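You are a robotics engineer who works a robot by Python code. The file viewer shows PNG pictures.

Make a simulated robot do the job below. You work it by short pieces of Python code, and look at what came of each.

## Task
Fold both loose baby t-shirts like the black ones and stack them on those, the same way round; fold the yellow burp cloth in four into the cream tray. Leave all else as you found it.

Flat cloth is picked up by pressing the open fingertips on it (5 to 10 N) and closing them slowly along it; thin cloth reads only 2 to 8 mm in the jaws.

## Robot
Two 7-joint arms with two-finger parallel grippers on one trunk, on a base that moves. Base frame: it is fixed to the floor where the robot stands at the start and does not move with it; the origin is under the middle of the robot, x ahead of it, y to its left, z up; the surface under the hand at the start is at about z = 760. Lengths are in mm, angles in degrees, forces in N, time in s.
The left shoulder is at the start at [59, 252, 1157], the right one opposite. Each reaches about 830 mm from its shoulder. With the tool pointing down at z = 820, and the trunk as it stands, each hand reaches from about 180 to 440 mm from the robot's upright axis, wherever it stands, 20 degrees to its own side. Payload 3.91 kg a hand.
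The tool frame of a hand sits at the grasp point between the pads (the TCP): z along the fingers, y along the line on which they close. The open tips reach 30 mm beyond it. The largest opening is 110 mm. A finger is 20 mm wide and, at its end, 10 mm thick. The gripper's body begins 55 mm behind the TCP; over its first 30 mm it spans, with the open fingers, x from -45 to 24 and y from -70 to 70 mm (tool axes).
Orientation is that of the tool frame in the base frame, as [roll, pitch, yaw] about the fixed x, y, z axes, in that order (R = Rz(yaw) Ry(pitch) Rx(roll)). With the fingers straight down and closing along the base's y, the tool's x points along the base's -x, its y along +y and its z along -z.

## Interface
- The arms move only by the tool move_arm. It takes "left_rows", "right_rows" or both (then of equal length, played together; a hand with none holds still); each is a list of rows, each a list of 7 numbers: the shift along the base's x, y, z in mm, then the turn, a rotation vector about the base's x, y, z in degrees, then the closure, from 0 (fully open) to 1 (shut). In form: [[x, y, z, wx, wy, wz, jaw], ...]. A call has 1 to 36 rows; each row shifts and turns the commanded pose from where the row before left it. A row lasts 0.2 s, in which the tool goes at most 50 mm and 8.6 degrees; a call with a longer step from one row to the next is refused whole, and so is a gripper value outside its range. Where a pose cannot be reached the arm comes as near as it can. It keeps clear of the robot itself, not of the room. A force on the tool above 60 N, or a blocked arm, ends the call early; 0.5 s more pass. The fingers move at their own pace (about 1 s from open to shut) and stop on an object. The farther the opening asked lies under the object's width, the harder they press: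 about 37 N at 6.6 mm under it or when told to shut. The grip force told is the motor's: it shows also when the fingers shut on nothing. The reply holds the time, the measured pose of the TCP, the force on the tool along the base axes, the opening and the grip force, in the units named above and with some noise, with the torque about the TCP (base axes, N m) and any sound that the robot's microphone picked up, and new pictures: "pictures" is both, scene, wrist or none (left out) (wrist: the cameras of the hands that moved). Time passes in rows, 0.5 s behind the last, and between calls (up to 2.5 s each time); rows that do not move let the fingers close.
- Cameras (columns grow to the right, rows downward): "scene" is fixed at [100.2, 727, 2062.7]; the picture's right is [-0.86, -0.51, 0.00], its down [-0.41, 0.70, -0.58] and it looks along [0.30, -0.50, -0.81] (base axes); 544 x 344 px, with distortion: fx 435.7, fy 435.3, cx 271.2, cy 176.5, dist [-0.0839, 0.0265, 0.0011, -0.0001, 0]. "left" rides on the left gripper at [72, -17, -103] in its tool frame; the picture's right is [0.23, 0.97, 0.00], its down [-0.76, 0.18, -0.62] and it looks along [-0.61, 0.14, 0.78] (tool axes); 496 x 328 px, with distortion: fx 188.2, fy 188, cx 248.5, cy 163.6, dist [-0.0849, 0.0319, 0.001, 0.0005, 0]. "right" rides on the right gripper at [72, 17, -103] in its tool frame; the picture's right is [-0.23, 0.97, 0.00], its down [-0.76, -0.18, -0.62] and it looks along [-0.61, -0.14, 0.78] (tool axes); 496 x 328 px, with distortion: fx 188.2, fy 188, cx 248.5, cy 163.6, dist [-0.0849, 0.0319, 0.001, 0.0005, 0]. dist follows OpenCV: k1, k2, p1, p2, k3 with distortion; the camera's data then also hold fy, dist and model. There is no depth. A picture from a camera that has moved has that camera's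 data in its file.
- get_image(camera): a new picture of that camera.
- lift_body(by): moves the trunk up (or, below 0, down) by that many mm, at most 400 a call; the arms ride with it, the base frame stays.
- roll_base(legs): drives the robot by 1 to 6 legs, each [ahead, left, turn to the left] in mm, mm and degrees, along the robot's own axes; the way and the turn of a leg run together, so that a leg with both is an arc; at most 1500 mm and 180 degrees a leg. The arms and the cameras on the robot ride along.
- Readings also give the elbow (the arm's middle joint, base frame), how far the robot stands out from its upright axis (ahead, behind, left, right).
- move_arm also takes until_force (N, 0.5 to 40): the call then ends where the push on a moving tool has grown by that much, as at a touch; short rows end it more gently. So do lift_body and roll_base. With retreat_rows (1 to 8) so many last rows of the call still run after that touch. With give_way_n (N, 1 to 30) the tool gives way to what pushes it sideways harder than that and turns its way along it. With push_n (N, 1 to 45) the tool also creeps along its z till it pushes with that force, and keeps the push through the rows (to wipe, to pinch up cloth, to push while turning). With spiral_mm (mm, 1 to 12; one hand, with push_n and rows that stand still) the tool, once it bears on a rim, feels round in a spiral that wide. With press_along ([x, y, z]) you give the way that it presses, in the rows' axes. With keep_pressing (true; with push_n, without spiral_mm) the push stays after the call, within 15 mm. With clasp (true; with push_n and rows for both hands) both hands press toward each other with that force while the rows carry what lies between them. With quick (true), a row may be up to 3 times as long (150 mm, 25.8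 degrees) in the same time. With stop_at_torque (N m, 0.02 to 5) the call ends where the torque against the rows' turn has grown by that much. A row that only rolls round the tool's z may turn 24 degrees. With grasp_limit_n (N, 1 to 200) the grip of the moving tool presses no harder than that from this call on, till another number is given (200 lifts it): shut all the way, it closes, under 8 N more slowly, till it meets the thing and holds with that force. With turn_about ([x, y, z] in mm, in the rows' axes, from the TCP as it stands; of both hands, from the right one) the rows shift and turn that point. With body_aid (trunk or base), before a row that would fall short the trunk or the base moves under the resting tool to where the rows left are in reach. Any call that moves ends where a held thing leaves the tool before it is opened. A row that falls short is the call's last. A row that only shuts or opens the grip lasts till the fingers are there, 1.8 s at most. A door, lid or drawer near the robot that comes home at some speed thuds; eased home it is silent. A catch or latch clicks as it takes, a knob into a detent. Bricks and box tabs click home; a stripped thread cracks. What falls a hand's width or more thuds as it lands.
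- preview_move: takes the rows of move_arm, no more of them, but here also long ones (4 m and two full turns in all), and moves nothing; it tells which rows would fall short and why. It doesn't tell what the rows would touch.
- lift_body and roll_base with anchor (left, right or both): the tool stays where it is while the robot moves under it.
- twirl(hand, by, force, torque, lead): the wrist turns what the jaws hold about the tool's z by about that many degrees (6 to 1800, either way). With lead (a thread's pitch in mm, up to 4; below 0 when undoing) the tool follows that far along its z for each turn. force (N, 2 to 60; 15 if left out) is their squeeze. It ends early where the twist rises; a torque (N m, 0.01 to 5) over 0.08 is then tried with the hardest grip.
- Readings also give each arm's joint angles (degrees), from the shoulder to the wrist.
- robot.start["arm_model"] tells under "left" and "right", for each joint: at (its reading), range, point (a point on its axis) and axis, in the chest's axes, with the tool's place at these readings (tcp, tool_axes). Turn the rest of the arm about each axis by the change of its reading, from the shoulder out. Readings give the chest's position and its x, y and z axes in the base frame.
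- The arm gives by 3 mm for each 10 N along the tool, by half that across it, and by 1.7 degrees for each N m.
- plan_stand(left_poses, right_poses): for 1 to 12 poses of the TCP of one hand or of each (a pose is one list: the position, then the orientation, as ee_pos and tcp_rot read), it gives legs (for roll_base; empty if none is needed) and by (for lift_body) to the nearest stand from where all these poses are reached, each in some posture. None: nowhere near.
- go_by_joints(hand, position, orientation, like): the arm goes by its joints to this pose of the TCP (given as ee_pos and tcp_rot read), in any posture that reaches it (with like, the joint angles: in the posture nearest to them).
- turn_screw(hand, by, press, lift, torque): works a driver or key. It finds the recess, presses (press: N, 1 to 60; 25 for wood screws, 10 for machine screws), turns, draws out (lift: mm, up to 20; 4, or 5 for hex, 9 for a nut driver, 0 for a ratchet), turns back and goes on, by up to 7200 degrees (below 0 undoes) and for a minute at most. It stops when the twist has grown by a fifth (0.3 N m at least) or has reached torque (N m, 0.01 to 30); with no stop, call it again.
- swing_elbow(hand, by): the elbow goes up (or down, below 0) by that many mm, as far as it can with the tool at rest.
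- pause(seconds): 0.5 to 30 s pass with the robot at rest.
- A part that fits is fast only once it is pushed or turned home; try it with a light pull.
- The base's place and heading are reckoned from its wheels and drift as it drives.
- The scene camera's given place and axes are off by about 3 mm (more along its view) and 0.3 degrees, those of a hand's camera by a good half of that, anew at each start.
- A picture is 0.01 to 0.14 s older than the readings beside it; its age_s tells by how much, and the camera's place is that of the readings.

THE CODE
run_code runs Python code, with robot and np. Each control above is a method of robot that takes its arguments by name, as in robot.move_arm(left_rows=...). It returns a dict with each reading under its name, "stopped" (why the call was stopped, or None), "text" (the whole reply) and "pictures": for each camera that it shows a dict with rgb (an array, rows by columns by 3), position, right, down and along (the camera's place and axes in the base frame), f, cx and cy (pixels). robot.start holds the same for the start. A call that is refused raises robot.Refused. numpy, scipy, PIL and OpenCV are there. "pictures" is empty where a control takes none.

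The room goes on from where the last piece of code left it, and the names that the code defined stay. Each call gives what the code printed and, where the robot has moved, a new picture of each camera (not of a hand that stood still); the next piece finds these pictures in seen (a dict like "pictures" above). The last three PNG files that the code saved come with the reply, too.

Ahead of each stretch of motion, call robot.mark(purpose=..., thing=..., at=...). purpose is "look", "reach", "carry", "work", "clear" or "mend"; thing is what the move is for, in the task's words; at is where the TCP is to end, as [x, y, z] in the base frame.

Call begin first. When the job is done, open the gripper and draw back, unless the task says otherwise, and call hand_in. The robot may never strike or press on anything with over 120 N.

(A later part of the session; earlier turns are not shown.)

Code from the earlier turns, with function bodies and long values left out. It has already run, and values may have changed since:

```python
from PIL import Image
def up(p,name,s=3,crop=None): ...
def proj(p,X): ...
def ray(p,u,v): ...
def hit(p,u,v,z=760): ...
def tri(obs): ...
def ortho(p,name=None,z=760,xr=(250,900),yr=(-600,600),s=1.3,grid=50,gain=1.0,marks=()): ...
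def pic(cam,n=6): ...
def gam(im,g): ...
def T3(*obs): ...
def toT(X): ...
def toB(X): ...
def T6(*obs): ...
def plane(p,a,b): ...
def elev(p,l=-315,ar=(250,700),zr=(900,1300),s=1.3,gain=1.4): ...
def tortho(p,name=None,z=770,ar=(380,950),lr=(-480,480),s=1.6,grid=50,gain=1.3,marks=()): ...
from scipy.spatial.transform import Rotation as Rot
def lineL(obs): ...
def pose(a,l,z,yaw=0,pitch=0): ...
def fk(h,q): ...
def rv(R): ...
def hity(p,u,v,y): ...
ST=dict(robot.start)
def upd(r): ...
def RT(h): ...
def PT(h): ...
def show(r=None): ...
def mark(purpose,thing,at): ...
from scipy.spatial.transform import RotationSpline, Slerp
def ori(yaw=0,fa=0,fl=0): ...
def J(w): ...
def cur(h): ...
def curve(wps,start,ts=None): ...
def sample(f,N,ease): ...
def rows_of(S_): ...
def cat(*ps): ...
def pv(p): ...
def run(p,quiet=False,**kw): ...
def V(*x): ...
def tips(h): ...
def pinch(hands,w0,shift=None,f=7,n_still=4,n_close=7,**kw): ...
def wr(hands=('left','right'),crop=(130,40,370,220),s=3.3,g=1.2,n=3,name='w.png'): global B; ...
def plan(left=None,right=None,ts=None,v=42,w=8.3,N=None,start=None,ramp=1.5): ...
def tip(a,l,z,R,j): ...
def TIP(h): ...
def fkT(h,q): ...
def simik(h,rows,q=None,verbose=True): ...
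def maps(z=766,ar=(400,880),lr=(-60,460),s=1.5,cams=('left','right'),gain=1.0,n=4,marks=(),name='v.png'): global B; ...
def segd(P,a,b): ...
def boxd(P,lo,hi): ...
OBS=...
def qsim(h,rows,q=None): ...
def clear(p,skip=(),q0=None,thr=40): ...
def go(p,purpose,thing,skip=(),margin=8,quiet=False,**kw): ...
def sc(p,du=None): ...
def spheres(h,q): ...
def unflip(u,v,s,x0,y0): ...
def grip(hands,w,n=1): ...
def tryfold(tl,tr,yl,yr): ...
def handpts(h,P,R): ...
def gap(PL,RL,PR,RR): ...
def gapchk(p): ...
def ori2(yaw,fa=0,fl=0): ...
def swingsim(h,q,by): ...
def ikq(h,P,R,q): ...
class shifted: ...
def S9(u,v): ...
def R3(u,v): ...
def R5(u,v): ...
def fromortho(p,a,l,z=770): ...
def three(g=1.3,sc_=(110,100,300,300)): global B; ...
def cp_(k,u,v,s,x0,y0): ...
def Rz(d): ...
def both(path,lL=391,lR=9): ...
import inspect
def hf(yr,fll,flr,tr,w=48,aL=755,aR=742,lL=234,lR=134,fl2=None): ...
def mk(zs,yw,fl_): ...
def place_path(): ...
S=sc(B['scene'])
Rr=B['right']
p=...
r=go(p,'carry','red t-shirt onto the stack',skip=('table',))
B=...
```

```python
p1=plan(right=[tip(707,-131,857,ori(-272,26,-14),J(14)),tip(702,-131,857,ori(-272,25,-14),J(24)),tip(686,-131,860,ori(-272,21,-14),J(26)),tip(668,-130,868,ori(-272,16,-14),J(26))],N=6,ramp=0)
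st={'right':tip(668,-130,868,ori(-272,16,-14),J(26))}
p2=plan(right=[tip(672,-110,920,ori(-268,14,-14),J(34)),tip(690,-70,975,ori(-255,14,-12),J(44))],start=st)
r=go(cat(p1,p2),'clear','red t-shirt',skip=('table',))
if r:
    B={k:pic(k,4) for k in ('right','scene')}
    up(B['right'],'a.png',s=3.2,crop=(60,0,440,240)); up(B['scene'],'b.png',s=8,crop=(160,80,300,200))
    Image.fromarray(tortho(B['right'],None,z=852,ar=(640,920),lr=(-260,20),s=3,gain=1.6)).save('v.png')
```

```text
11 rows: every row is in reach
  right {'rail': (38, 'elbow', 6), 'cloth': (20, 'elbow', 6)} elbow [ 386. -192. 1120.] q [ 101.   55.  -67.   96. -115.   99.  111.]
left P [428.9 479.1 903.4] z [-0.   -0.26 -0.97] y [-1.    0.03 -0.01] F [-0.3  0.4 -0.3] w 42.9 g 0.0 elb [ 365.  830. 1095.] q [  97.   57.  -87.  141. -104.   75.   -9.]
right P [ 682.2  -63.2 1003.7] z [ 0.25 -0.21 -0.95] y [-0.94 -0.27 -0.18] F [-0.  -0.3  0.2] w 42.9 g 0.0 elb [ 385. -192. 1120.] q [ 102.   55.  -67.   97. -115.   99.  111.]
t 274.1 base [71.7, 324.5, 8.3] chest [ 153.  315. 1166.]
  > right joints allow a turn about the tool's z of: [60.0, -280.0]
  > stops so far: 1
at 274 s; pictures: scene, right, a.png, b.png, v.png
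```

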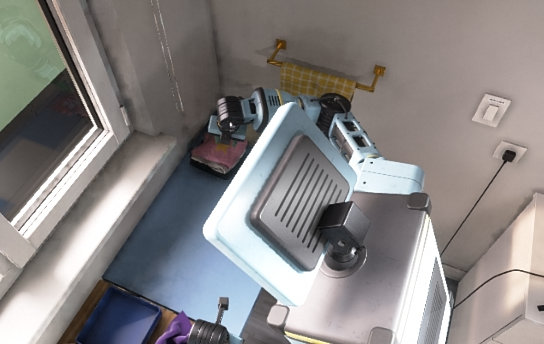

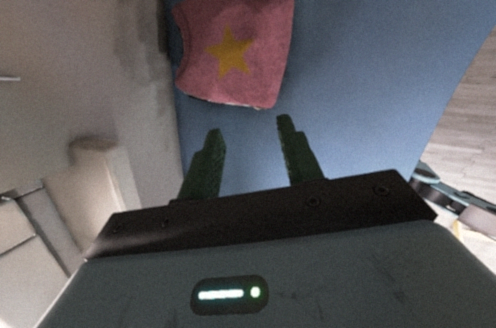

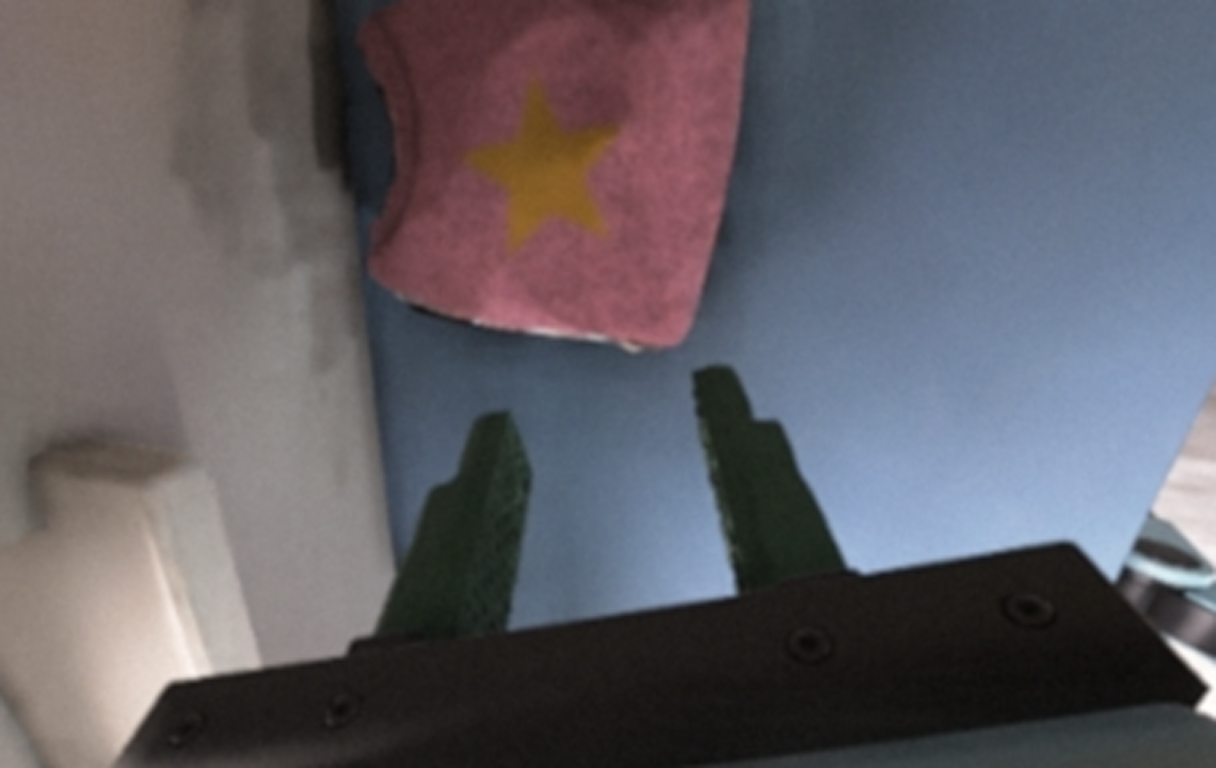

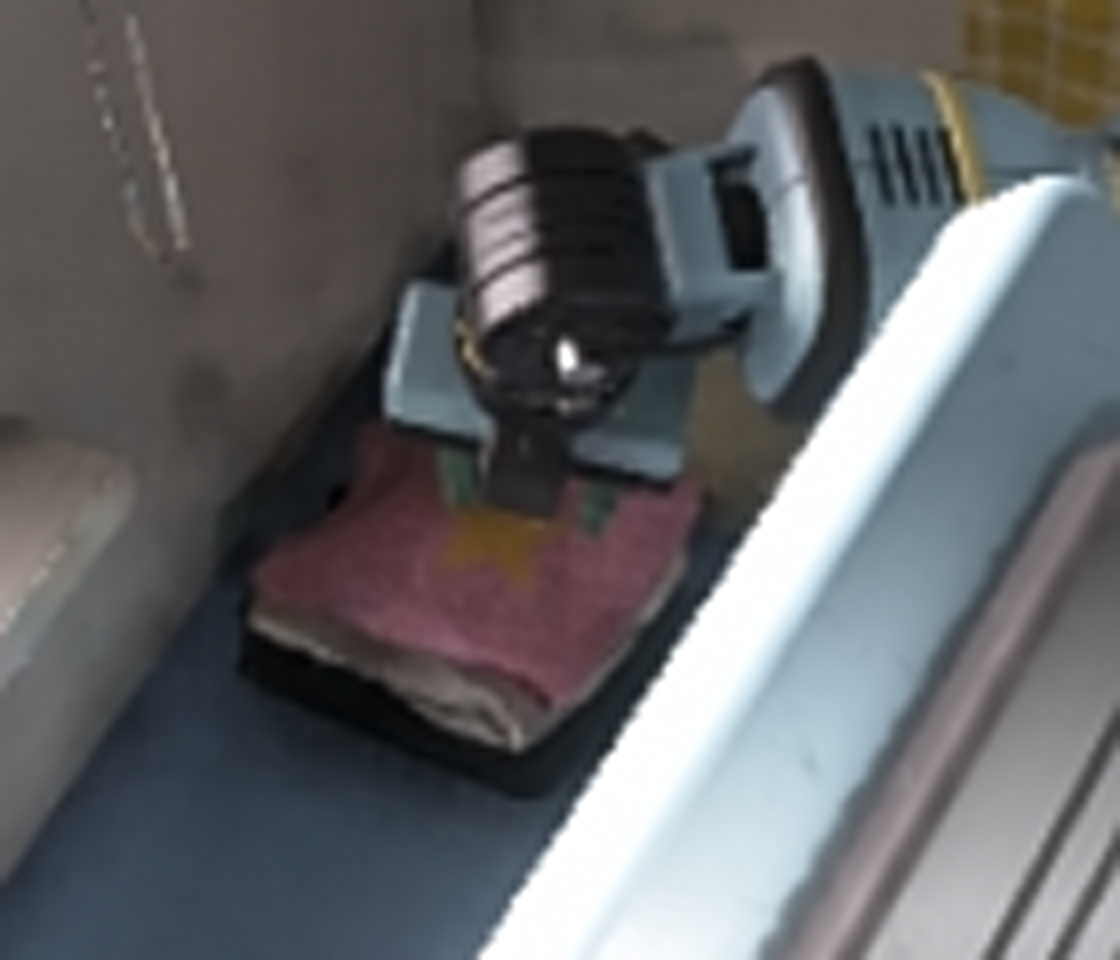

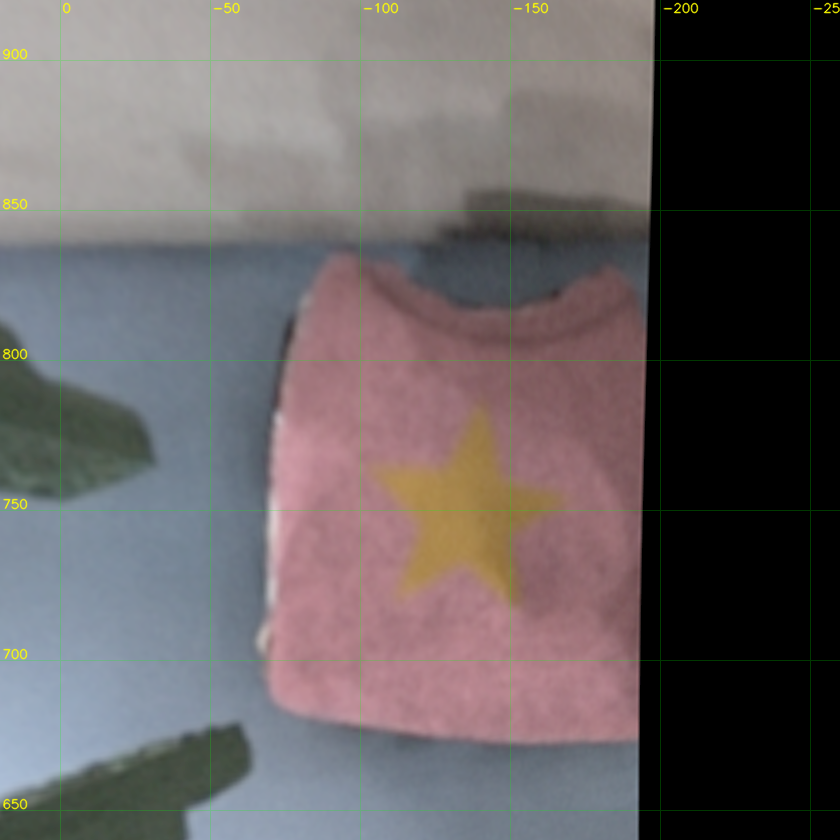

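```python
ps=pic('scene',16); S=sc(ps)
up(ps,'a.png',s=9,crop=(258,32,394,128))
def wallmap(p,l0,ar=(260,700),zr=(930,1200),s=2.6,gain=1.4,name=None):
    A,Z=np.meshgrid(np.arange(ar[1],ar[0],-1/s),np.arange(zr[1],zr[0],-1/s))
    X=np.stack([A,np.full_like(A,l0),Z],-1).reshape(-1,3)
    Rm=np.array([toB(V(1,0,0)),toB(V(0,1,0)),V(0,0,1)]).T
    XB=X@Rm.T
    d=XB-np.asarray(p['position']); c=np.stack([d@np.asarray(p[k]) for k in('right','down','along')],-1)
    import cv2
    x=c[:,0]/c[:,2];y=c[:,1]/c[:,2];r2=x*x+y*y
    k1,k2,p1,p2,k3=p['dist']; f=1+k1*r2+k2*r2*r2
    u=p['f']*(x*f+2*p1*x*y+p2*(r2+2*x*x))+p['cx']; v=p.get('fy',p['f'])*(y*f+p1*(r2+2*y*y)+2*p2*x*y)+p['cy']
    u[c[:,2]<=0]=-10
    im=cv2.remap(p['rgb'],u.reshape(A.shape).astype(np.float32),v.reshape(A.shape).astype(np.float32),cv2.INTER_CUBIC)
    im=np.clip(im*gain,0,255).astype(np.uint8).copy()
    for a in range(int(np.ceil(ar[0]/50)*50),ar[1],50):
        xx=int((ar[1]-a)*s); cv2.line(im,(xx,0),(xx,14),(0,255,0),1); cv2.putText(im,str(a),(xx+2,26),0,0.5,(255,255,0),1)
        for z in range(int(np.ceil(zr[0]/50)*50),zr[1],50): cv2.circle(im,(xx,int((zr[1]-z)*s)),2,(0,255,0),-1)
    for z in range(int(np.ceil(zr[0]/50)*50),zr[1],50):
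        yy=int((zr[1]-z)*s); cv2.line(im,(0,yy),(14,yy),(0,255,0),1); cv2.putText(im,str(z),(16,yy+4),0,0.5,(255,255,0),1)
    if name: Image.fromarray(im).save(name)
    return im
wallmap(S,-320,name='b.png'); print({k:v for k,v in ST.items() if 'stand' in k or 'out' in k})
```

```text
{'stands out': [610.0, 280.0, 580.0, 590.0], "left joints allow a turn about the tool's z of": [160.0, -180.0], "right joints allow a turn about the tool's z of": [60.0, -280.0]}
at 274 s; pictures: a.png, b.png
```

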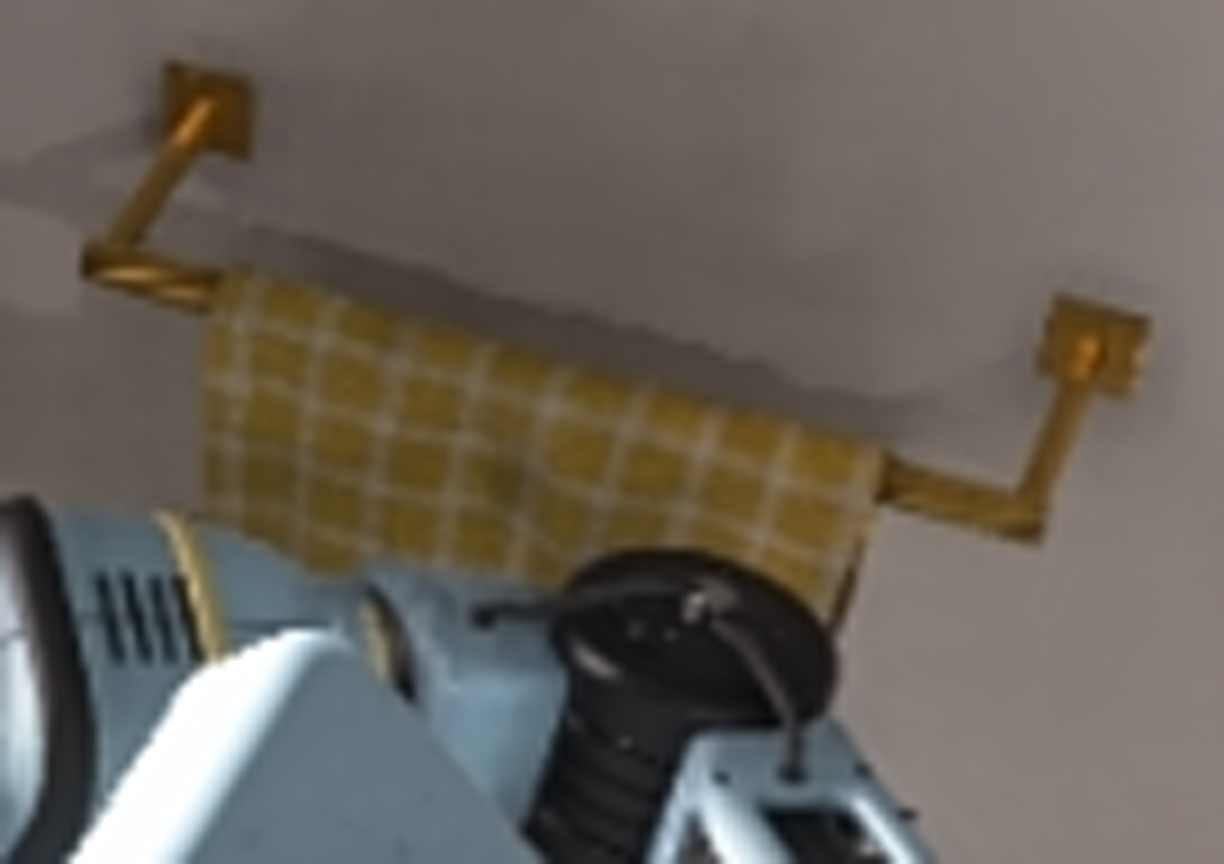

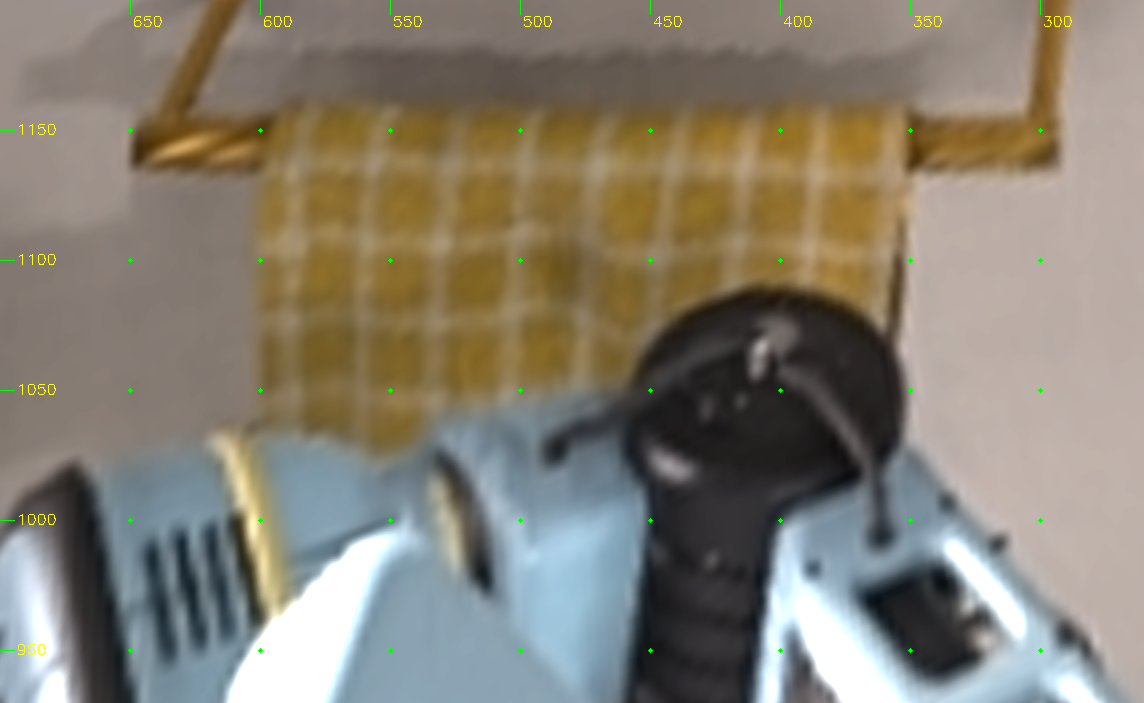

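```python
def onl(p,u,v,l0):
    o,d=ray(p,u,v); o=toT(o); d=toT(d); return (o+d*(l0-o[1])/d[1]).round()
for nm,(u,v) in {'switch':(490,110),'socket':(510,153),'cable low':(432,258),'plate near':(380,70.5),'plate far':(281,44)}.items(): print(nm,onl(S,u,v,-425))
print('cabinet corner on wall',onl(S,540,195,-425),'floor',toT(hit(S,468,270,0)).round(),toT(hit(S,447,343,0)).round(),toT(hit(S,445,272,0)).round())
up(ps,'a.png',s=4,crop=(330,60,544,344))
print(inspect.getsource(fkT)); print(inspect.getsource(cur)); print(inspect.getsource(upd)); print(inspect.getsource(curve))
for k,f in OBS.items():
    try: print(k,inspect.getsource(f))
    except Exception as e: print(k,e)
```

```text
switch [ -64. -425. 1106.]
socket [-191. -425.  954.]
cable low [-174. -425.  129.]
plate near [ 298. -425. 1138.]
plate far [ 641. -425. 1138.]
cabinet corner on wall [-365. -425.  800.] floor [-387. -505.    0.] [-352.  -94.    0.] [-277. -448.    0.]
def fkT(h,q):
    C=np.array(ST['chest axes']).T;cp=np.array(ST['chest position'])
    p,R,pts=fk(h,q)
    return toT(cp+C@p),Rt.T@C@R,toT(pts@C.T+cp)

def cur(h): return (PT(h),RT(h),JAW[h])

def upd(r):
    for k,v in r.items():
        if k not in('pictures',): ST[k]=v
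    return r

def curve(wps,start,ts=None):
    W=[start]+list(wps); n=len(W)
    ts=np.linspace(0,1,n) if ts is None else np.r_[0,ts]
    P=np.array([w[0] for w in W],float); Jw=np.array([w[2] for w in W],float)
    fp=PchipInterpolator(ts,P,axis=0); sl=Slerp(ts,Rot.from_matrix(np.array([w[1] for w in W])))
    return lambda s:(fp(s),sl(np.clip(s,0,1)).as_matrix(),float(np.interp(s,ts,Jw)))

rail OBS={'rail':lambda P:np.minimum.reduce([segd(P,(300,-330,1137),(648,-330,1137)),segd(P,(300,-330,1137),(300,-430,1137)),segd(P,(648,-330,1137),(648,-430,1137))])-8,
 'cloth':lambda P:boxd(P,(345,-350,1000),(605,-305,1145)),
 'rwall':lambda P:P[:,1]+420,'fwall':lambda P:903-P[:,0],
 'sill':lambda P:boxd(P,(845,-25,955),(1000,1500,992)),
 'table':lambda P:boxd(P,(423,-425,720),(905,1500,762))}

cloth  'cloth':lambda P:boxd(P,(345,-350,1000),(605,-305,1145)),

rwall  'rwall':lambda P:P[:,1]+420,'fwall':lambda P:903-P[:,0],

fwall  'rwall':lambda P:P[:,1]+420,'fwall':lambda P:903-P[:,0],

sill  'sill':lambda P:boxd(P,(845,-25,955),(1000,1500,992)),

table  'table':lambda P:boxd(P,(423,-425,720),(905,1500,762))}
at 274 s; pictures: a.png
```

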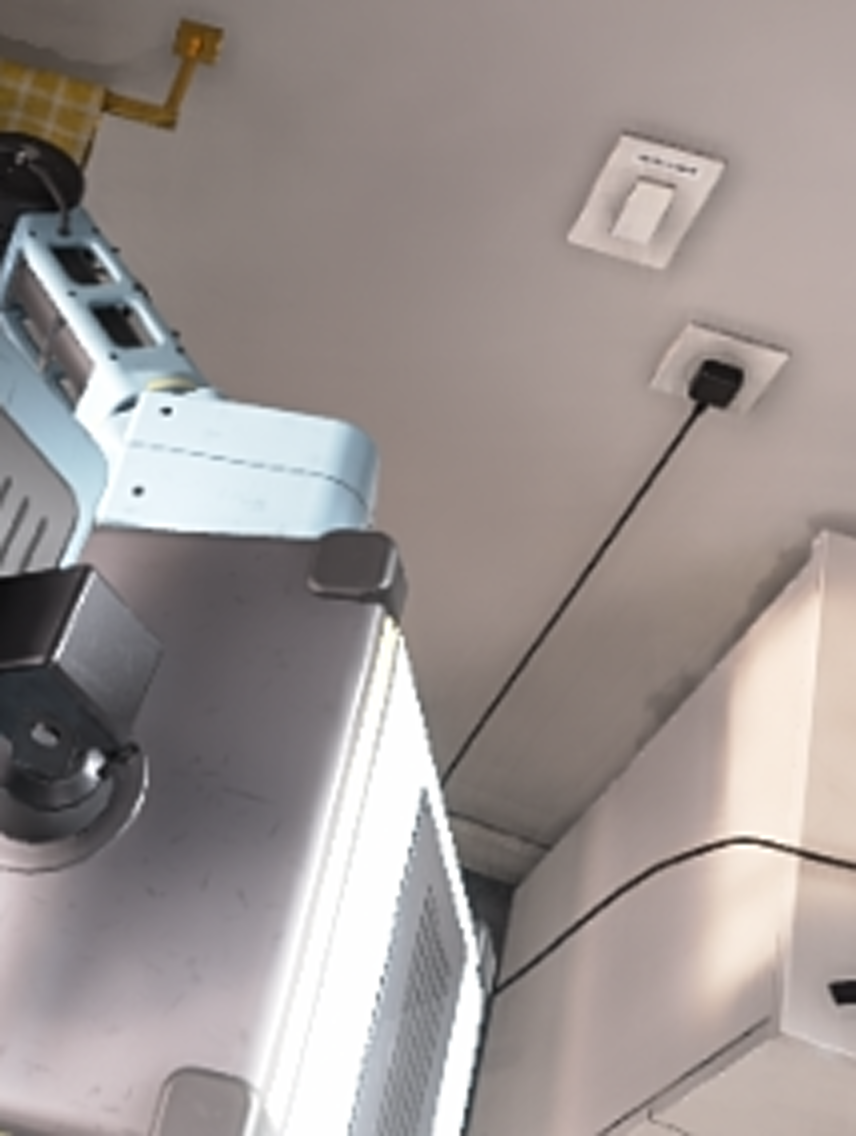

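```python
def stand():
    x,y,h=ST['robot x, y, heading']; b=toT(V(x,y,0)); return b[0],b[1],h-7.6
def rel(wp,S1):
    a0,l0,h0=stand(); Rm=Rot.from_euler('z',h0-S1[2],degrees=True).as_matrix()
    return (V(a0,l0,0)+Rm@(wp[0]-V(S1[0],S1[1],0)),Rm@wp[1],wp[2])
def at_stand(S1):
    a0,l0,h0=stand(); return shifted(S1[0]-a0,S1[1]-l0,0,S1[2]-h0)
OBS['stack']=lambda P:boxd(P,(675,-205,760),(865,-55,868))
print(stand())
def Rsk(yaw,fl,sk): return Rot.from_euler('z',sk,degrees=True).as_matrix()@ori(yaw,0,fl)
def seq(S1,e=-128,skL=0,skR=0):
    Lpre=tip(560,-170,1010,Rsk(0,-95,skL),J(56)); Rpre=tip(350,-190,1010,Rsk(-180,-95,skR),J(56))
    Lg=tip(588,-339,1021,Rsk(0,e,skL),J(56)); Rg=tip(364,-339,1021,Rsk(-180,e,skR),J(56))
    return Lpre,Rpre,Lg,Rg
def mid(a,b,t,dp=(0,0,0)): return (a[0]+(b[0]-a[0])*t+V(*dp),Slerp([0,1],Rot.from_matrix([a[1],b[1]]))(t).as_matrix(),a[2]+(b[2]-a[2])*t)
for S1 in [(150,150,-55),(170,200,-60),(180,160,-65),(130,120,-50)]:
    Lpre,Rpre,Lg,Rg=seq(S1)
    L=[rel(w,S1) for w in (Lpre,Lg)]; R_=[rel(w,S1) for w in (Rpre,Rg)]
    print('=====',S1,L[0][0].round(),R_[0][0].round())
    cR=cur('right'); m=(0.5*(cR[0]+R_[0][0]),ori(-190,35,-8),J(50))
    p=plan(left=[mid(cur('left'),L[0],.5,(0,30,30)),L[0],L[1]],right=[m,R_[0],R_[1]],v=100,w=20)
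    pv(p); gapchk(p)
    qL=qsim('left',p['left_rows'])[-1]; qR=qsim('right',p['right_rows'])[-1]
    with at_stand(S1):
        z=[[0,0,0,0,0,0,0]]; clear({'left_rows':z,'right_rows':z},q0={'left':qL,'right':qR},thr=70)
```

```text
(np.float64(113.98735287447177), np.float64(312.1666596301896), 0.7000000000000011)
===== (150, 150, -55) [ 585.  487. 1007.] [ 483.  303. 1007.]
12 rows: left hand would fall short: row 2, 3, 4, 5, 6, 7, 8, 9, 10 (row 2: joint 4 at its end (1 is at the shoulder); short by 25.0 mm and 9.0 degrees; another posture of the arm reaches the last pose; with body_aid the robot looks for a place from which the rows are in reach)
right hand would fall short: row 8, 9, 10, 11, 12 (row 8: the arm would meet the robot's body; short by 37.0 mm and 17.0 degrees; another posture of the arm reaches the last pose; with body_aid the robot looks for a place from which the rows are in reach)
  hand gap 12 row 9
  left {'cloth': (35, 'body', 1), 'table': (66, 'wrist', 1), 'stack': (19, 'fore', 1)} elbow [624. 135. 946.] q [  69.   27.  -66.   79. -297.   47.   75.]
  right {'rail': (35, 'elbow', 1), 'cloth': (35, 'body', 1)} elbow [ 256. -225. 1168.] q [ 122.  -19. -157.   92. -142.  140.   65.]
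===== (170, 200, -60) [ 601.  486. 1007.] [ 516.  293. 1007.]
12 rows: left hand would fall short: row 2, 3, 4, 5, 6, 7, 8, 9, 10 (row 2: joint 4 at its end (1 is at the shoulder); short by 24.0 mm and 9.0 degrees; another posture of the arm reaches the last pose; with body_aid the robot looks for a place from which the rows are in reach)
right hand would fall short: row 8, 9, 10, 11, 12 (row 8: the arm would meet the robot's body; short by 23.0 mm and 11.0 degrees; another posture of the arm reaches the last pose; with body_aid the robot looks for a place from which the rows are in reach)
  hand gap 11 row 10
  left {'cloth': (35, 'body', 1), 'table': (66, 'wrist', 1), 'stack': (16, 'fore', 1)} elbow [640. 131. 954.] q [  72.   26.  -68.   74. -291.   49.   71.]
  right {'cloth': (35, 'body', 1)} elbow [ 233. -194. 1164.] q [ 121.  -17. -157.   87. -152.  134.   60.]
===== (180, 160, -65) [ 544.  535. 1007.] [ 476.  335. 1007.]
12 rows: left hand would fall short: row 2, 3, 4, 5, 6, 7, 8, 9, 10, 11 (row 2: joint 4 at its end (1 is at the shoulder); short by 34.0 mm and 11.0 degrees; another posture of the arm reaches the last pose; with body_aid the robot looks for a place from which the rows are in reach)
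right hand would fall short: row 7, 8, 9, 10, 11, 12 (row 7: the arm would meet the robot's body; short by 5.0 mm and 2.0 degrees; another posture of the arm reaches the last pose; with body_aid the robot looks for a place from which the rows are in reach)
  hand gap 11 row 9
  left {'cloth': (34, 'body', 1), 'table': (66, 'wrist', 1), 'stack': (7, 'fore', 1)} elbow [700. 103. 988.] q [  75.   40.  -81.   91. -276.   60.   59.]
  right {'rail': (65, 'elbow', 1), 'cloth': (35, 'body', 1)} elbow [ 245. -197. 1168.] q [ 122.  -26. -158.   88. -145.  135.   64.]
===== (130, 120, -50) [ 588.  480. 1007.] [ 470.  305. 1007.]
12 rows: left hand would fall short: row 2, 3, 4, 5, 6, 7, 8, 9 (row 2: joint 4 at its end (1 is at the shoulder); short by 23.0 mm and 9.0 degrees; another posture of the arm reaches the last pose; with body_aid the robot looks for a place from which the rows are in reach)
right hand would fall short: row 8, 9, 10, 11, 12 (row 8: the arm would meet the robot's body; short by 41.0 mm and 19.0 degrees; another posture of the arm reaches the last pose; with body_aid the robot looks for a place from which the rows are in reach)
  hand gap 11 row 9
  left {'cloth': (35, 'body', 1), 'table': (66, 'wrist', 1), 'stack': (26, 'fore', 1)} elbow [591. 139. 935.] q [  67.   24.  -62.   77. -307.   44.   83.]
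  right {'rail': (10, 'elbow', 1), 'cloth': (31, 'fore', 1)} elbow [ 268. -245. 1168.] q [ 122.  -19. -155.   94. -135.  144.   67.]
at 274 s; pictures: scene
```

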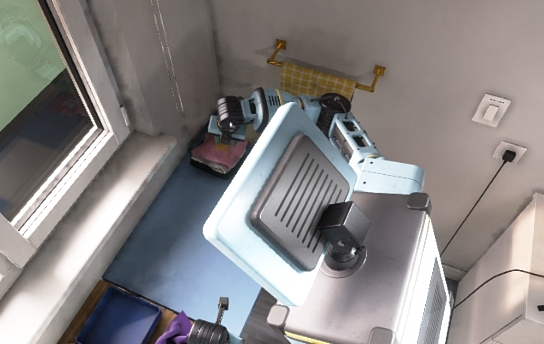

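```python
p0=robot.start['pictures']['scene']; S0=sc(p0)
up(p0,'a.png',s=11,crop=(268,45,368,130))
wallmap(S0,-318,ar=(300,660),zr=(950,1180),s=3.2,name='b.png')
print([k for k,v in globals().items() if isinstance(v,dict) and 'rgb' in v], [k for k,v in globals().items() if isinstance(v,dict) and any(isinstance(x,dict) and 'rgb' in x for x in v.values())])
print(robot.preview_move(right_rows=[[0,0,1,0,0,0,0.5]]).keys())
```

```text
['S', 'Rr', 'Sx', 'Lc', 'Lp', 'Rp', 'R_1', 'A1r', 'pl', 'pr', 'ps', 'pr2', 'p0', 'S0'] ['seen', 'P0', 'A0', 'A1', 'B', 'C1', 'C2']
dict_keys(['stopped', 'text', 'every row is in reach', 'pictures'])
at 274 s; pictures: scene, a.png, b.png
```

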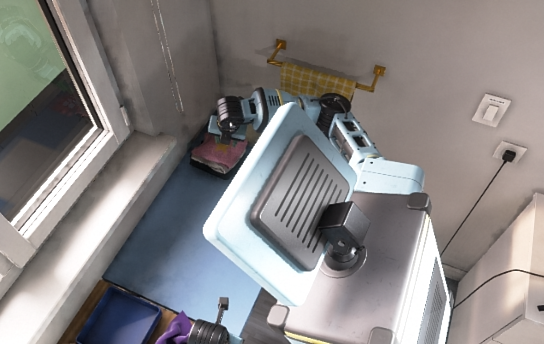

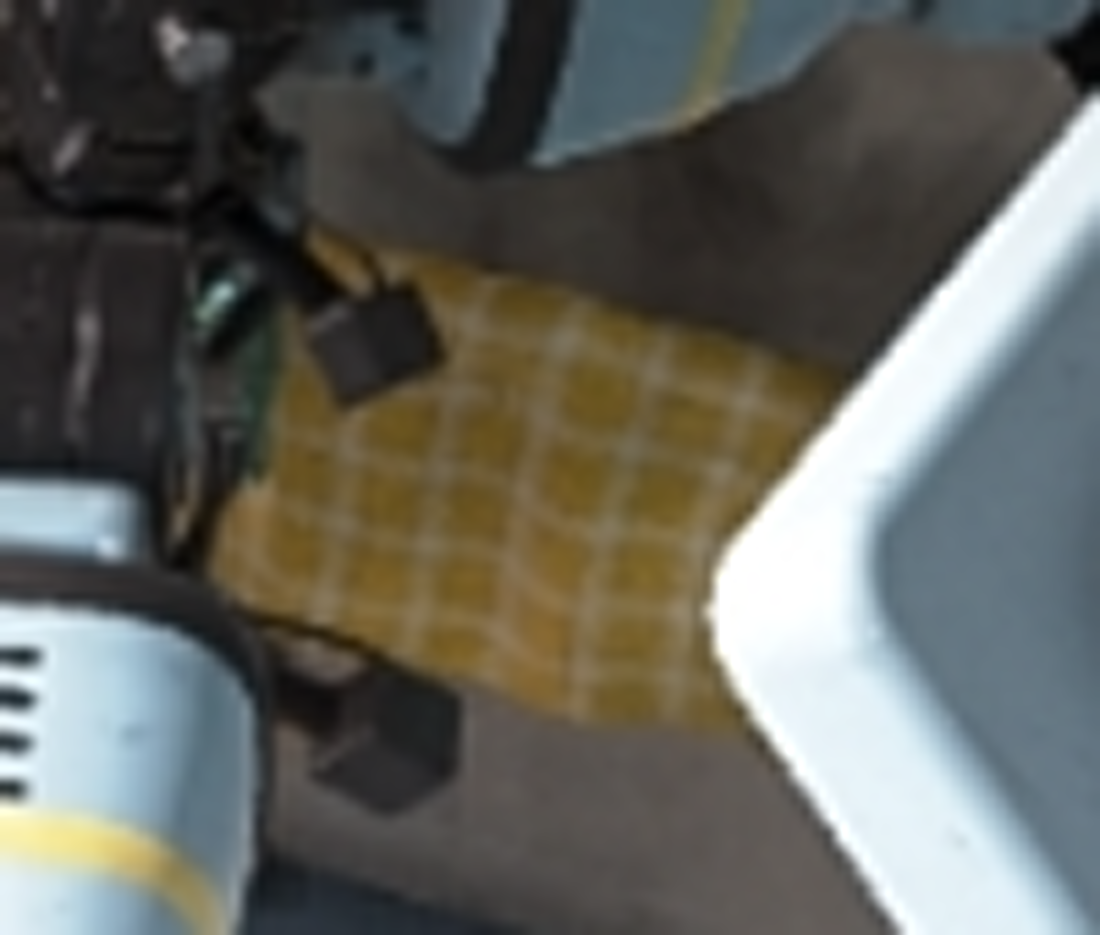

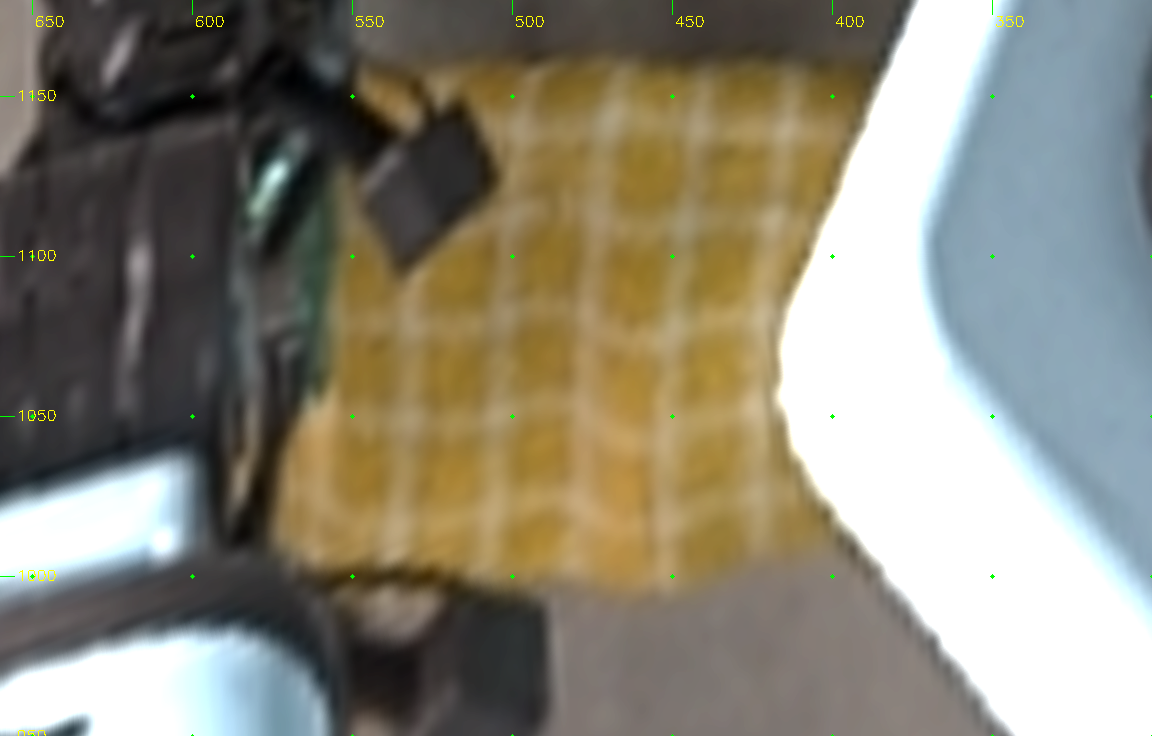

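```python
c=[]
for k in ['Sx','Lc','Lp','Rp','R_1','A1r']: c.append((k,globals()[k]))
for k in ['P0','A0','A1','C1','C2']:
    for kk,x in globals()[k].items():
        if isinstance(x,dict) and 'rgb' in x: c.append((k+kk,x))
ims=[]
for k,x in c:
    uv=proj(x,toB(V(475,-320,1050))); h,w=x['rgb'].shape[:2]
    d=(toB(V(475,-320,1050))-np.asarray(x['position']))@np.asarray(x['along'])
    ok=d>0 and 0<uv[0]<w and 0<uv[1]<h
    print(k,toT(x['position']).round(),uv.round(),ok)
    if ok: ims.append(wallmap(x,-318,ar=(300,660),zr=(950,1180),s=1.6))
while len(ims)%3: ims.append(ims[0]*0)
Image.fromarray(np.vstack([np.hstack(ims[i:i+3]) for i in range(0,len(ims),3)])).save('a.png')
```

```text
Sx [ 197.  712. 2063.] [315.  96.] True
Lc [423. 232. 969.] [-3.00911586e+29 -4.16700316e+27] False
Lp [ 612.  468. 1077.] [ 376. -242.] False
Rp [ 606.   30. 1328.] [ 9.95096788e+28 -6.15003785e+28] False
R_1 [ 713. -133.  962.] [418. 310.] True
A1r [ 679.   75. 1257.] [-21070. -10681.] False
P0scene [ 195.  707. 2063.] [314.  97.] True
P0right [ 480. -160. 1257.] [109.  83.] True
P0left [ 419.   17. 1311.] [-53.  35.] False
A0scene [ 195.  707. 2063.] [314.  97.] True
A0left [ 419.   17. 1311.] [-53.  35.] False
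A0right [ 480. -160. 1257.] [109.  83.] True
A1scene [ 195.  707. 2063.] [314.  97.] True
A1left [ 593.  241. 1311.] [-2064445. -1431477.] False
A1right [ 679.   75. 1257.] [-21070. -10681.] False
C1right [ 513.  183. 1032.] [-2024.  7636.] False
C1scene [ 195.  707. 2063.] [314.  97.] True
C2left [423. 232. 969.] [-3.00911586e+29 -4.16700316e+27] False
C2right [644.  71. 953.] [-1.40186660e+09  5.79149767e+08] False
at 274 s; pictures: a.png
```

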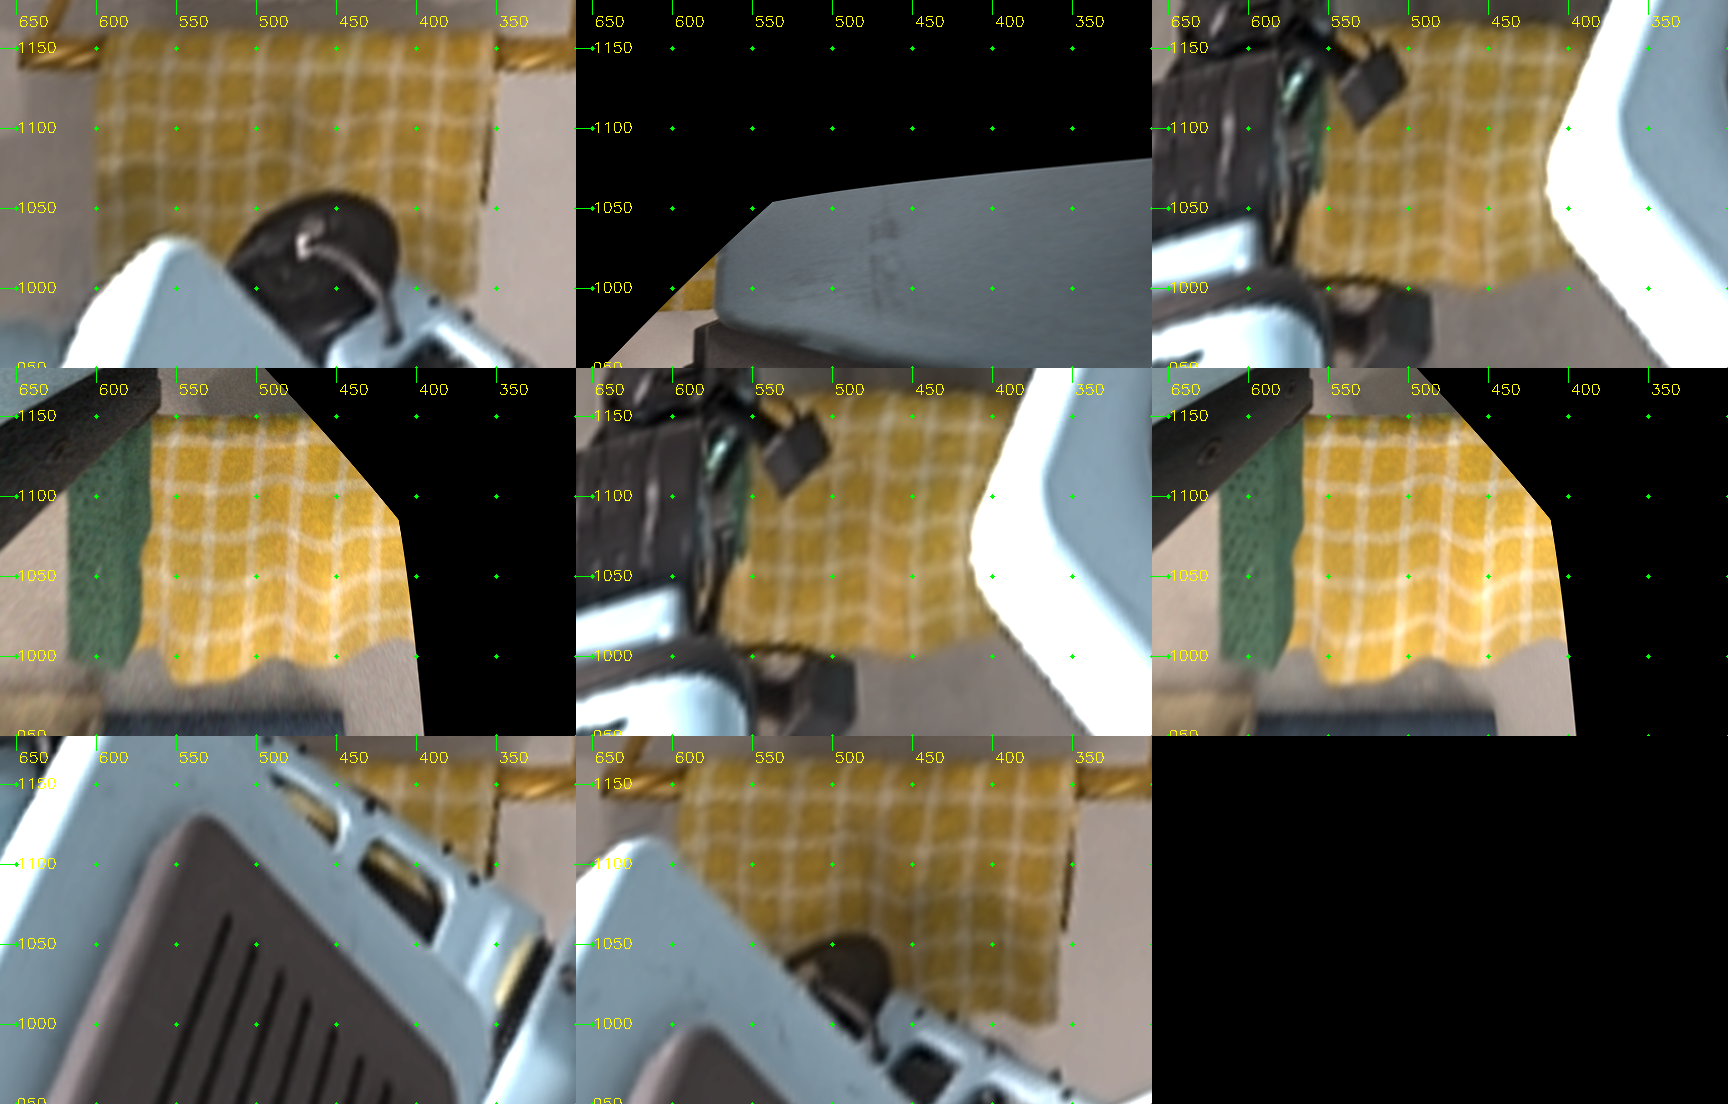

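```python
BAR=V(0,-330,1137)
def barpose(a,th,d,yaw,fa=0,j=J(40),off=0):
    R=Rot.from_rotvec([-th,0,0],degrees=True).as_matrix()@ori(yaw,fa,0)
    u=V(0,-np.sin(np.radians(th)),-np.cos(np.radians(th))); n=V(0,np.cos(np.radians(th)),-np.sin(np.radians(th)))
    X=V(a,-330,1137)+u*d+n*off
    return tip(X[0],X[1],X[2],R,j)
def trial(S1,th,yL,yR,faR=15,faL=0,verbose=True):
    L=[barpose(588,th,d,yL,faL) for d in(-110,12)]; R_=[barpose(364,th,d,yR,faR) for d in(-110,12)]
    L=[rel(w,S1) for w in L]; R_=[rel(w,S1) for w in R_]
    cR=cur('right'); cL=cur('left')
    a0,l0,h0=stand(); yr=yR+h0-S1[2]; yl=yL+h0-S1[2]
    mR=[(cR[0]+(R_[0][0]-cR[0])*t+V(40,0,0)*np.sin(np.pi*t),ori(-255+(yr+255)*t,14+t*(th-10),-12+12*t),J(40)) for t in(.25,.5,.75)]
    mL=[(cL[0]+(L[0][0]-cL[0])*t+V(50,0,0)*np.sin(np.pi*t),ori(88+(yl-88)*t,t*th*.8,-15),J(40)) for t in(.25,.5,.75)]
    p=plan(left=mL+L,right=mR+R_,v=60,w=14)
    print('=====',S1,th,yL,yR,L[1][0].round(),R_[1][0].round())
    pv(p); gapchk(p)
    qL=qsim('left',p['left_rows'])[-1]; qR=qsim('right',p['right_rows'])[-1]
    with at_stand(S1):
        z=[[0,0,0,0,0,0,0]]; clear({'left_rows':z,'right_rows':z},q0={'left':qL,'right':qR},thr=60)
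for S1 in [(150,150,-55),(120,120,-45),(150,200,-55)]:
    trial(S1,45,0,-180)
```

```text
===== (150, 150, -55) 45 0 -180 [ 747.  411. 1150.] [ 617.  219. 1149.]
14 rows: every row is in reach
  hand gap 61 row 13
  left {'rail': (54, 'body', 1), 'cloth': (39, 'body', 1)} elbow [ 686.   93. 1185.] q [ 118.   32.  -73.   91. -105.   68.  -64.]
  right {'rail': (47, 'body', 1), 'cloth': (36, 'body', 1), 'rwall': (0, 'elbow', 1)} elbow [  50. -355. 1242.] q [ 130.   26.  -83.  118. -118.  106.   23.]
===== (120, 120, -45) 45 0 -180 [ 754.  342. 1150.] [ 592.  175. 1149.]
14 rows: every row is in reach
  hand gap 62 row 11
  left {'rail': (54, 'body', 1), 'cloth': (40, 'body', 1)} elbow [ 636.  105. 1184.] q [ 118.   22.  -73.   82. -101.   65.  -74.]
  right {'rail': (47, 'body', 1), 'cloth': (36, 'body', 1), 'rwall': (-47, 'elbow', 1)} elbow [  88. -402. 1243.] q [ 130.   30.  -83.  123. -115.  114.   31.]
===== (150, 200, -55) 45 0 -180 [ 788.  383. 1150.] [ 658.  191. 1149.]
14 rows: every row is in reach
  hand gap 61 row 13
  left {'rail': (54, 'body', 1), 'cloth': (39, 'body', 1)} elbow [ 660.  102. 1189.] q [ 119.   24.  -74.   78. -105.   66.  -69.]
  right {'rail': (47, 'body', 1), 'cloth': (36, 'body', 1), 'rwall': (43, 'elbow', 1)} elbow [  28. -311. 1232.] q [ 128.   30.  -84.  113. -121.  101.   15.]
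at 274 s; pictures: scene
```

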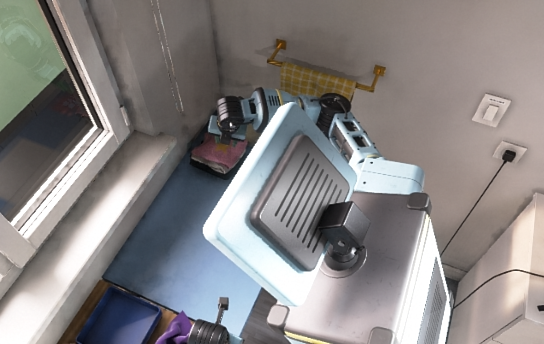

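```python
OBS['switch']=lambda P:boxd(P,(-115,-425,1045),(-15,-405,1170))
def prepath(S1,th=45,yL=0,yR=-180,faR=15,faL=0,dpre=-110,shiftR=0):
    Lw=barpose(588,th,dpre,yL,faL); Rw=barpose(364+shiftR,th,dpre,yR,faR)
    L=rel(Lw,S1); R_=rel(Rw,S1); cR=cur('right'); cL=cur('left')
    a0,l0,h0=stand(); yr=yR+h0-S1[2]; yl=yL+h0-S1[2]
    mR=[(cR[0]+(R_[0]-cR[0])*t+V(40,0,0)*np.sin(np.pi*t),ori(-255+(yr+255)*t,14+t*(th-10),-12+4*t),J(40)) for t in(.33,.66)]
    mL=[(cL[0]+(L[0]-cL[0])*t+V(50,0,0)*np.sin(np.pi*t),ori(88+(yl-88)*t,t*th*.8,-15-10*t),J(40)) for t in(.33,.66)]
    return plan(left=mL+[L],right=mR+[R_],v=46,w=8.4),L,R_
def sweepchk(S1,qL,qR):
    a0,l0,h0=stand()
    for t in (0,.2,.4,.6,.8,1):
        with at_stand((a0+(S1[0]-a0)*t,l0+(S1[1]-l0)*t,h0+(S1[2]-h0)*t)):
            z=[[0,0,0,0,0,0,0]]; print(t,end=''); clear({'right_rows':z},q0={'right':qR},thr=70)
for S1 in [(140,280,-50),(165,275,-58)]:
    p,L,R_=prepath(S1); print('=====',S1,L[0].round(),R_[0].round()); pv(p); gapchk(p); clear(p,thr=60)
    qL=qsim('left',p['left_rows'])[-1]; qR=qsim('right',p['right_rows'])[-1]
    sweepchk(S1,qL,qR)
    p2=plan(left=[rel(barpose(588,45,12,0,0),S1)],right=[rel(barpose(364,45,12,-180,15),S1)],start={'left':L,'right':R_})
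    pv(cat(p,p2))
    qL=qsim('left',p2['left_rows'],qL)[-1]; qR=qsim('right',p2['right_rows'],qR)[-1]
    with at_stand(S1):
        z=[[0,0,0,0,0,0,0]]; clear({'left_rows':z,'right_rows':z},q0={'left':qL,'right':qR},thr=90)
```

```text
===== (140, 280, -50) [ 793.  335. 1236.] [ 647.  155. 1235.]
17 rows: every row is in reach
  hand gap 62 row 17
  left {} elbow [ 489.  616. 1240.] q [128.  13. -71.  61. -97.  71. -79.]
  right {'cloth': (48, 'elbow', 1)} elbow [ 450.  -87. 1270.] q [ 136.   32.  -78.  109. -114.  109.   10.]
0  right {} elbow [ 450.  -87. 1270.] q [ 136.   32.  -78.  109. -114.  109.   10.]
0.2  right {} elbow [ 380. -146. 1270.] q [ 136.   32.  -78.  109. -114.  109.   10.]
0.4  right {} elbow [ 302. -191. 1270.] q [ 136.   32.  -78.  109. -114.  109.   10.]
0.6  right {} elbow [ 218. -221. 1270.] q [ 136.   32.  -78.  109. -114.  109.   10.]
0.8  right {} elbow [ 131. -235. 1270.] q [ 136.   32.  -78.  109. -114.  109.   10.]
1  right {} elbow [  44. -233. 1270.] q [ 136.   32.  -78.  109. -114.  109.   10.]
22 rows: every row is in reach
  left {'rail': (54, 'body', 1), 'cloth': (40, 'body', 1)} elbow [ 534.  112. 1209.] q [122.  -5. -72.  30. -98.  60. -95.]
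  right {'rail': (47, 'body', 1), 'cloth': (36, 'body', 1), 'rwall': (88, 'body', 1)} elbow [  12. -252. 1216.] q [ 126.   40.  -84.  106. -125.   95.    5.]
===== (165, 275, -58) [ 766.  411. 1236.] [ 646.  212. 1235.]
18 rows: every row is in reach
  hand gap 62 row 18
  left {} elbow [ 469.  690. 1235.] q [ 127.   26.  -72.   78. -100.   74.  -68.]
  right {'cloth': (48, 'elbow', 1)} elbow [ 463.  -54. 1276.] q [ 136.   26.  -78.  106. -113.  105.    8.]
0  right {} elbow [ 463.  -54. 1276.] q [ 136.   26.  -78.  106. -113.  105.    8.]
0.2  right {} elbow [ 391. -125. 1276.] q [ 136.   26.  -78.  106. -113.  105.    8.]
0.4  right {} elbow [ 309. -178. 1276.] q [ 136.   26.  -78.  106. -113.  105.    8.]
0.6  right {} elbow [ 219. -211. 1276.] q [ 136.   26.  -78.  106. -113.  105.    8.]
0.8  right {} elbow [ 125. -223. 1276.] q [ 136.   26.  -78.  106. -113.  105.    8.]
1  right {} elbow [  33. -213. 1276.] q [ 136.   26.  -78.  106. -113.  105.    8.]
23 rows: every row is in reach
  left {'rail': (54, 'body', 1), 'cloth': (39, 'body', 1)} elbow [ 629.  111. 1198.] q [ 120.   14.  -75.   59. -104.   63.  -75.]
  right {'rail': (47, 'body', 1), 'cloth': (36, 'body', 1), 'rwall': (88, 'body', 1)} elbow [   7. -232. 1221.] q [ 127.   32.  -84.  103. -124.   92.    3.]
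at 274 s; pictures: scene
```

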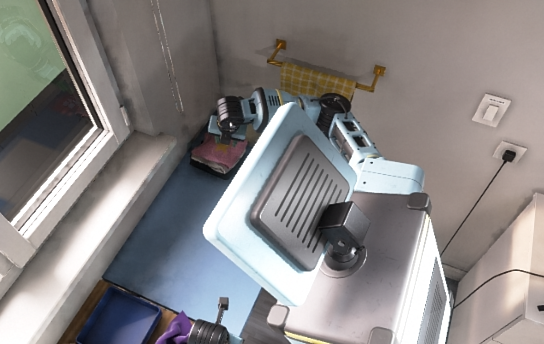

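```python
def leg_to(S1):
    a0,l0,h0=stand(); d=Rot.from_euler('z',-h0,degrees=True).apply([S1[0]-a0,S1[1]-l0,0])[:2]; th=np.radians(S1[2]-h0)
    if abs(th)>1e-3:
        Vm=np.array([[np.sin(th),-(1-np.cos(th))],[1-np.cos(th),np.sin(th)]])/th; d=np.linalg.solve(Vm,d)
    return [float(d[0]),float(d[1]),float(S1[2]-h0)]
S1=(155,268,-54)
p,L,R_=prepath(S1); gapchk(p)
r=go(p,'reach','yellow burp cloth',quiet=True)
if r:
    show(r); lg=leg_to(S1); print(lg)
    mark('reach','yellow burp cloth',barpose(588,45,-110,0)[0])
    r=upd(robot.roll_base(legs=[lg])); show(r); print(stand())
    B={k:pic(k,4) for k in ('left','right','scene')}
    up(B['left'],'a.png',s=2.6,crop=(0,0,496,260)); up(B['right'],'b.png',s=2.6,crop=(0,0,496,260))
```

```text
hand gap 62 row 18
18 rows: every row is in reach
  left {} elbow [ 478.  664. 1236.] q [127.  21. -71.  73. -99.  73. -71.]
  right {} elbow [ 457.  -69. 1275.] q [ 136.   29.  -77.  109. -113.  108.   11.]
left P [ 771.9  376.9 1236.4] z [ 0.57 -0.41 -0.71] y [-0.58  0.41 -0.7 ] F [ 0.1  1.  -0.1] w 40.0 g 0.0 elb [ 479.  662. 1238.] q [128.  21. -72.  73. -99.  73. -72.]
right P [ 638.6  188.2 1235.5] z [ 0.71 -0.19 -0.68] y [ 0.58 -0.41  0.71] F [ 0.4 -0.4  0. ] w 40.0 g 0.1 elb [ 443.  -72. 1300.] q [ 142.   30.  -84.  109. -109.  102.   13.]
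t 278.1 base [71.7, 324.5, 8.3] chest [ 153.  315. 1166.]
  > left joints allow a turn about the tool's z of: [100.0, -250.0]
  > right joints allow a turn about the tool's z of: [160.0, -190.0]
  > stops so far: 1
[58.668879749915725, -21.901059488980255, -54.7]
left P [ 571.  -245.5 1236.1] z [-0.02 -0.7  -0.71] y [ 0.02  0.71 -0.7 ] F [ 0.6  0.  -0.1] w 40.0 g 0.1 elb [ 647.  158. 1238.] q [127.  21. -72.  73. -99.  73. -72.]
right P [ 339.1 -239.8 1235.3] z [ 0.24 -0.69 -0.68] y [-0.02 -0.71  0.71] F [-0.3 -0.5  0. ] w 40.0 g 0.0 elb [  15. -221. 1300.] q [ 142.   30.  -84.  109. -109.  102.   13.]
t 281.3 base [116.8, 288.2, -48.4] chest [ 176.  235. 1166.]
  > stops so far: 1
(np.float64(153.89026677348275), np.float64(270.2207723184624), -56.0)
at 281 s; pictures: scene, right, left, a.png, b.png
```

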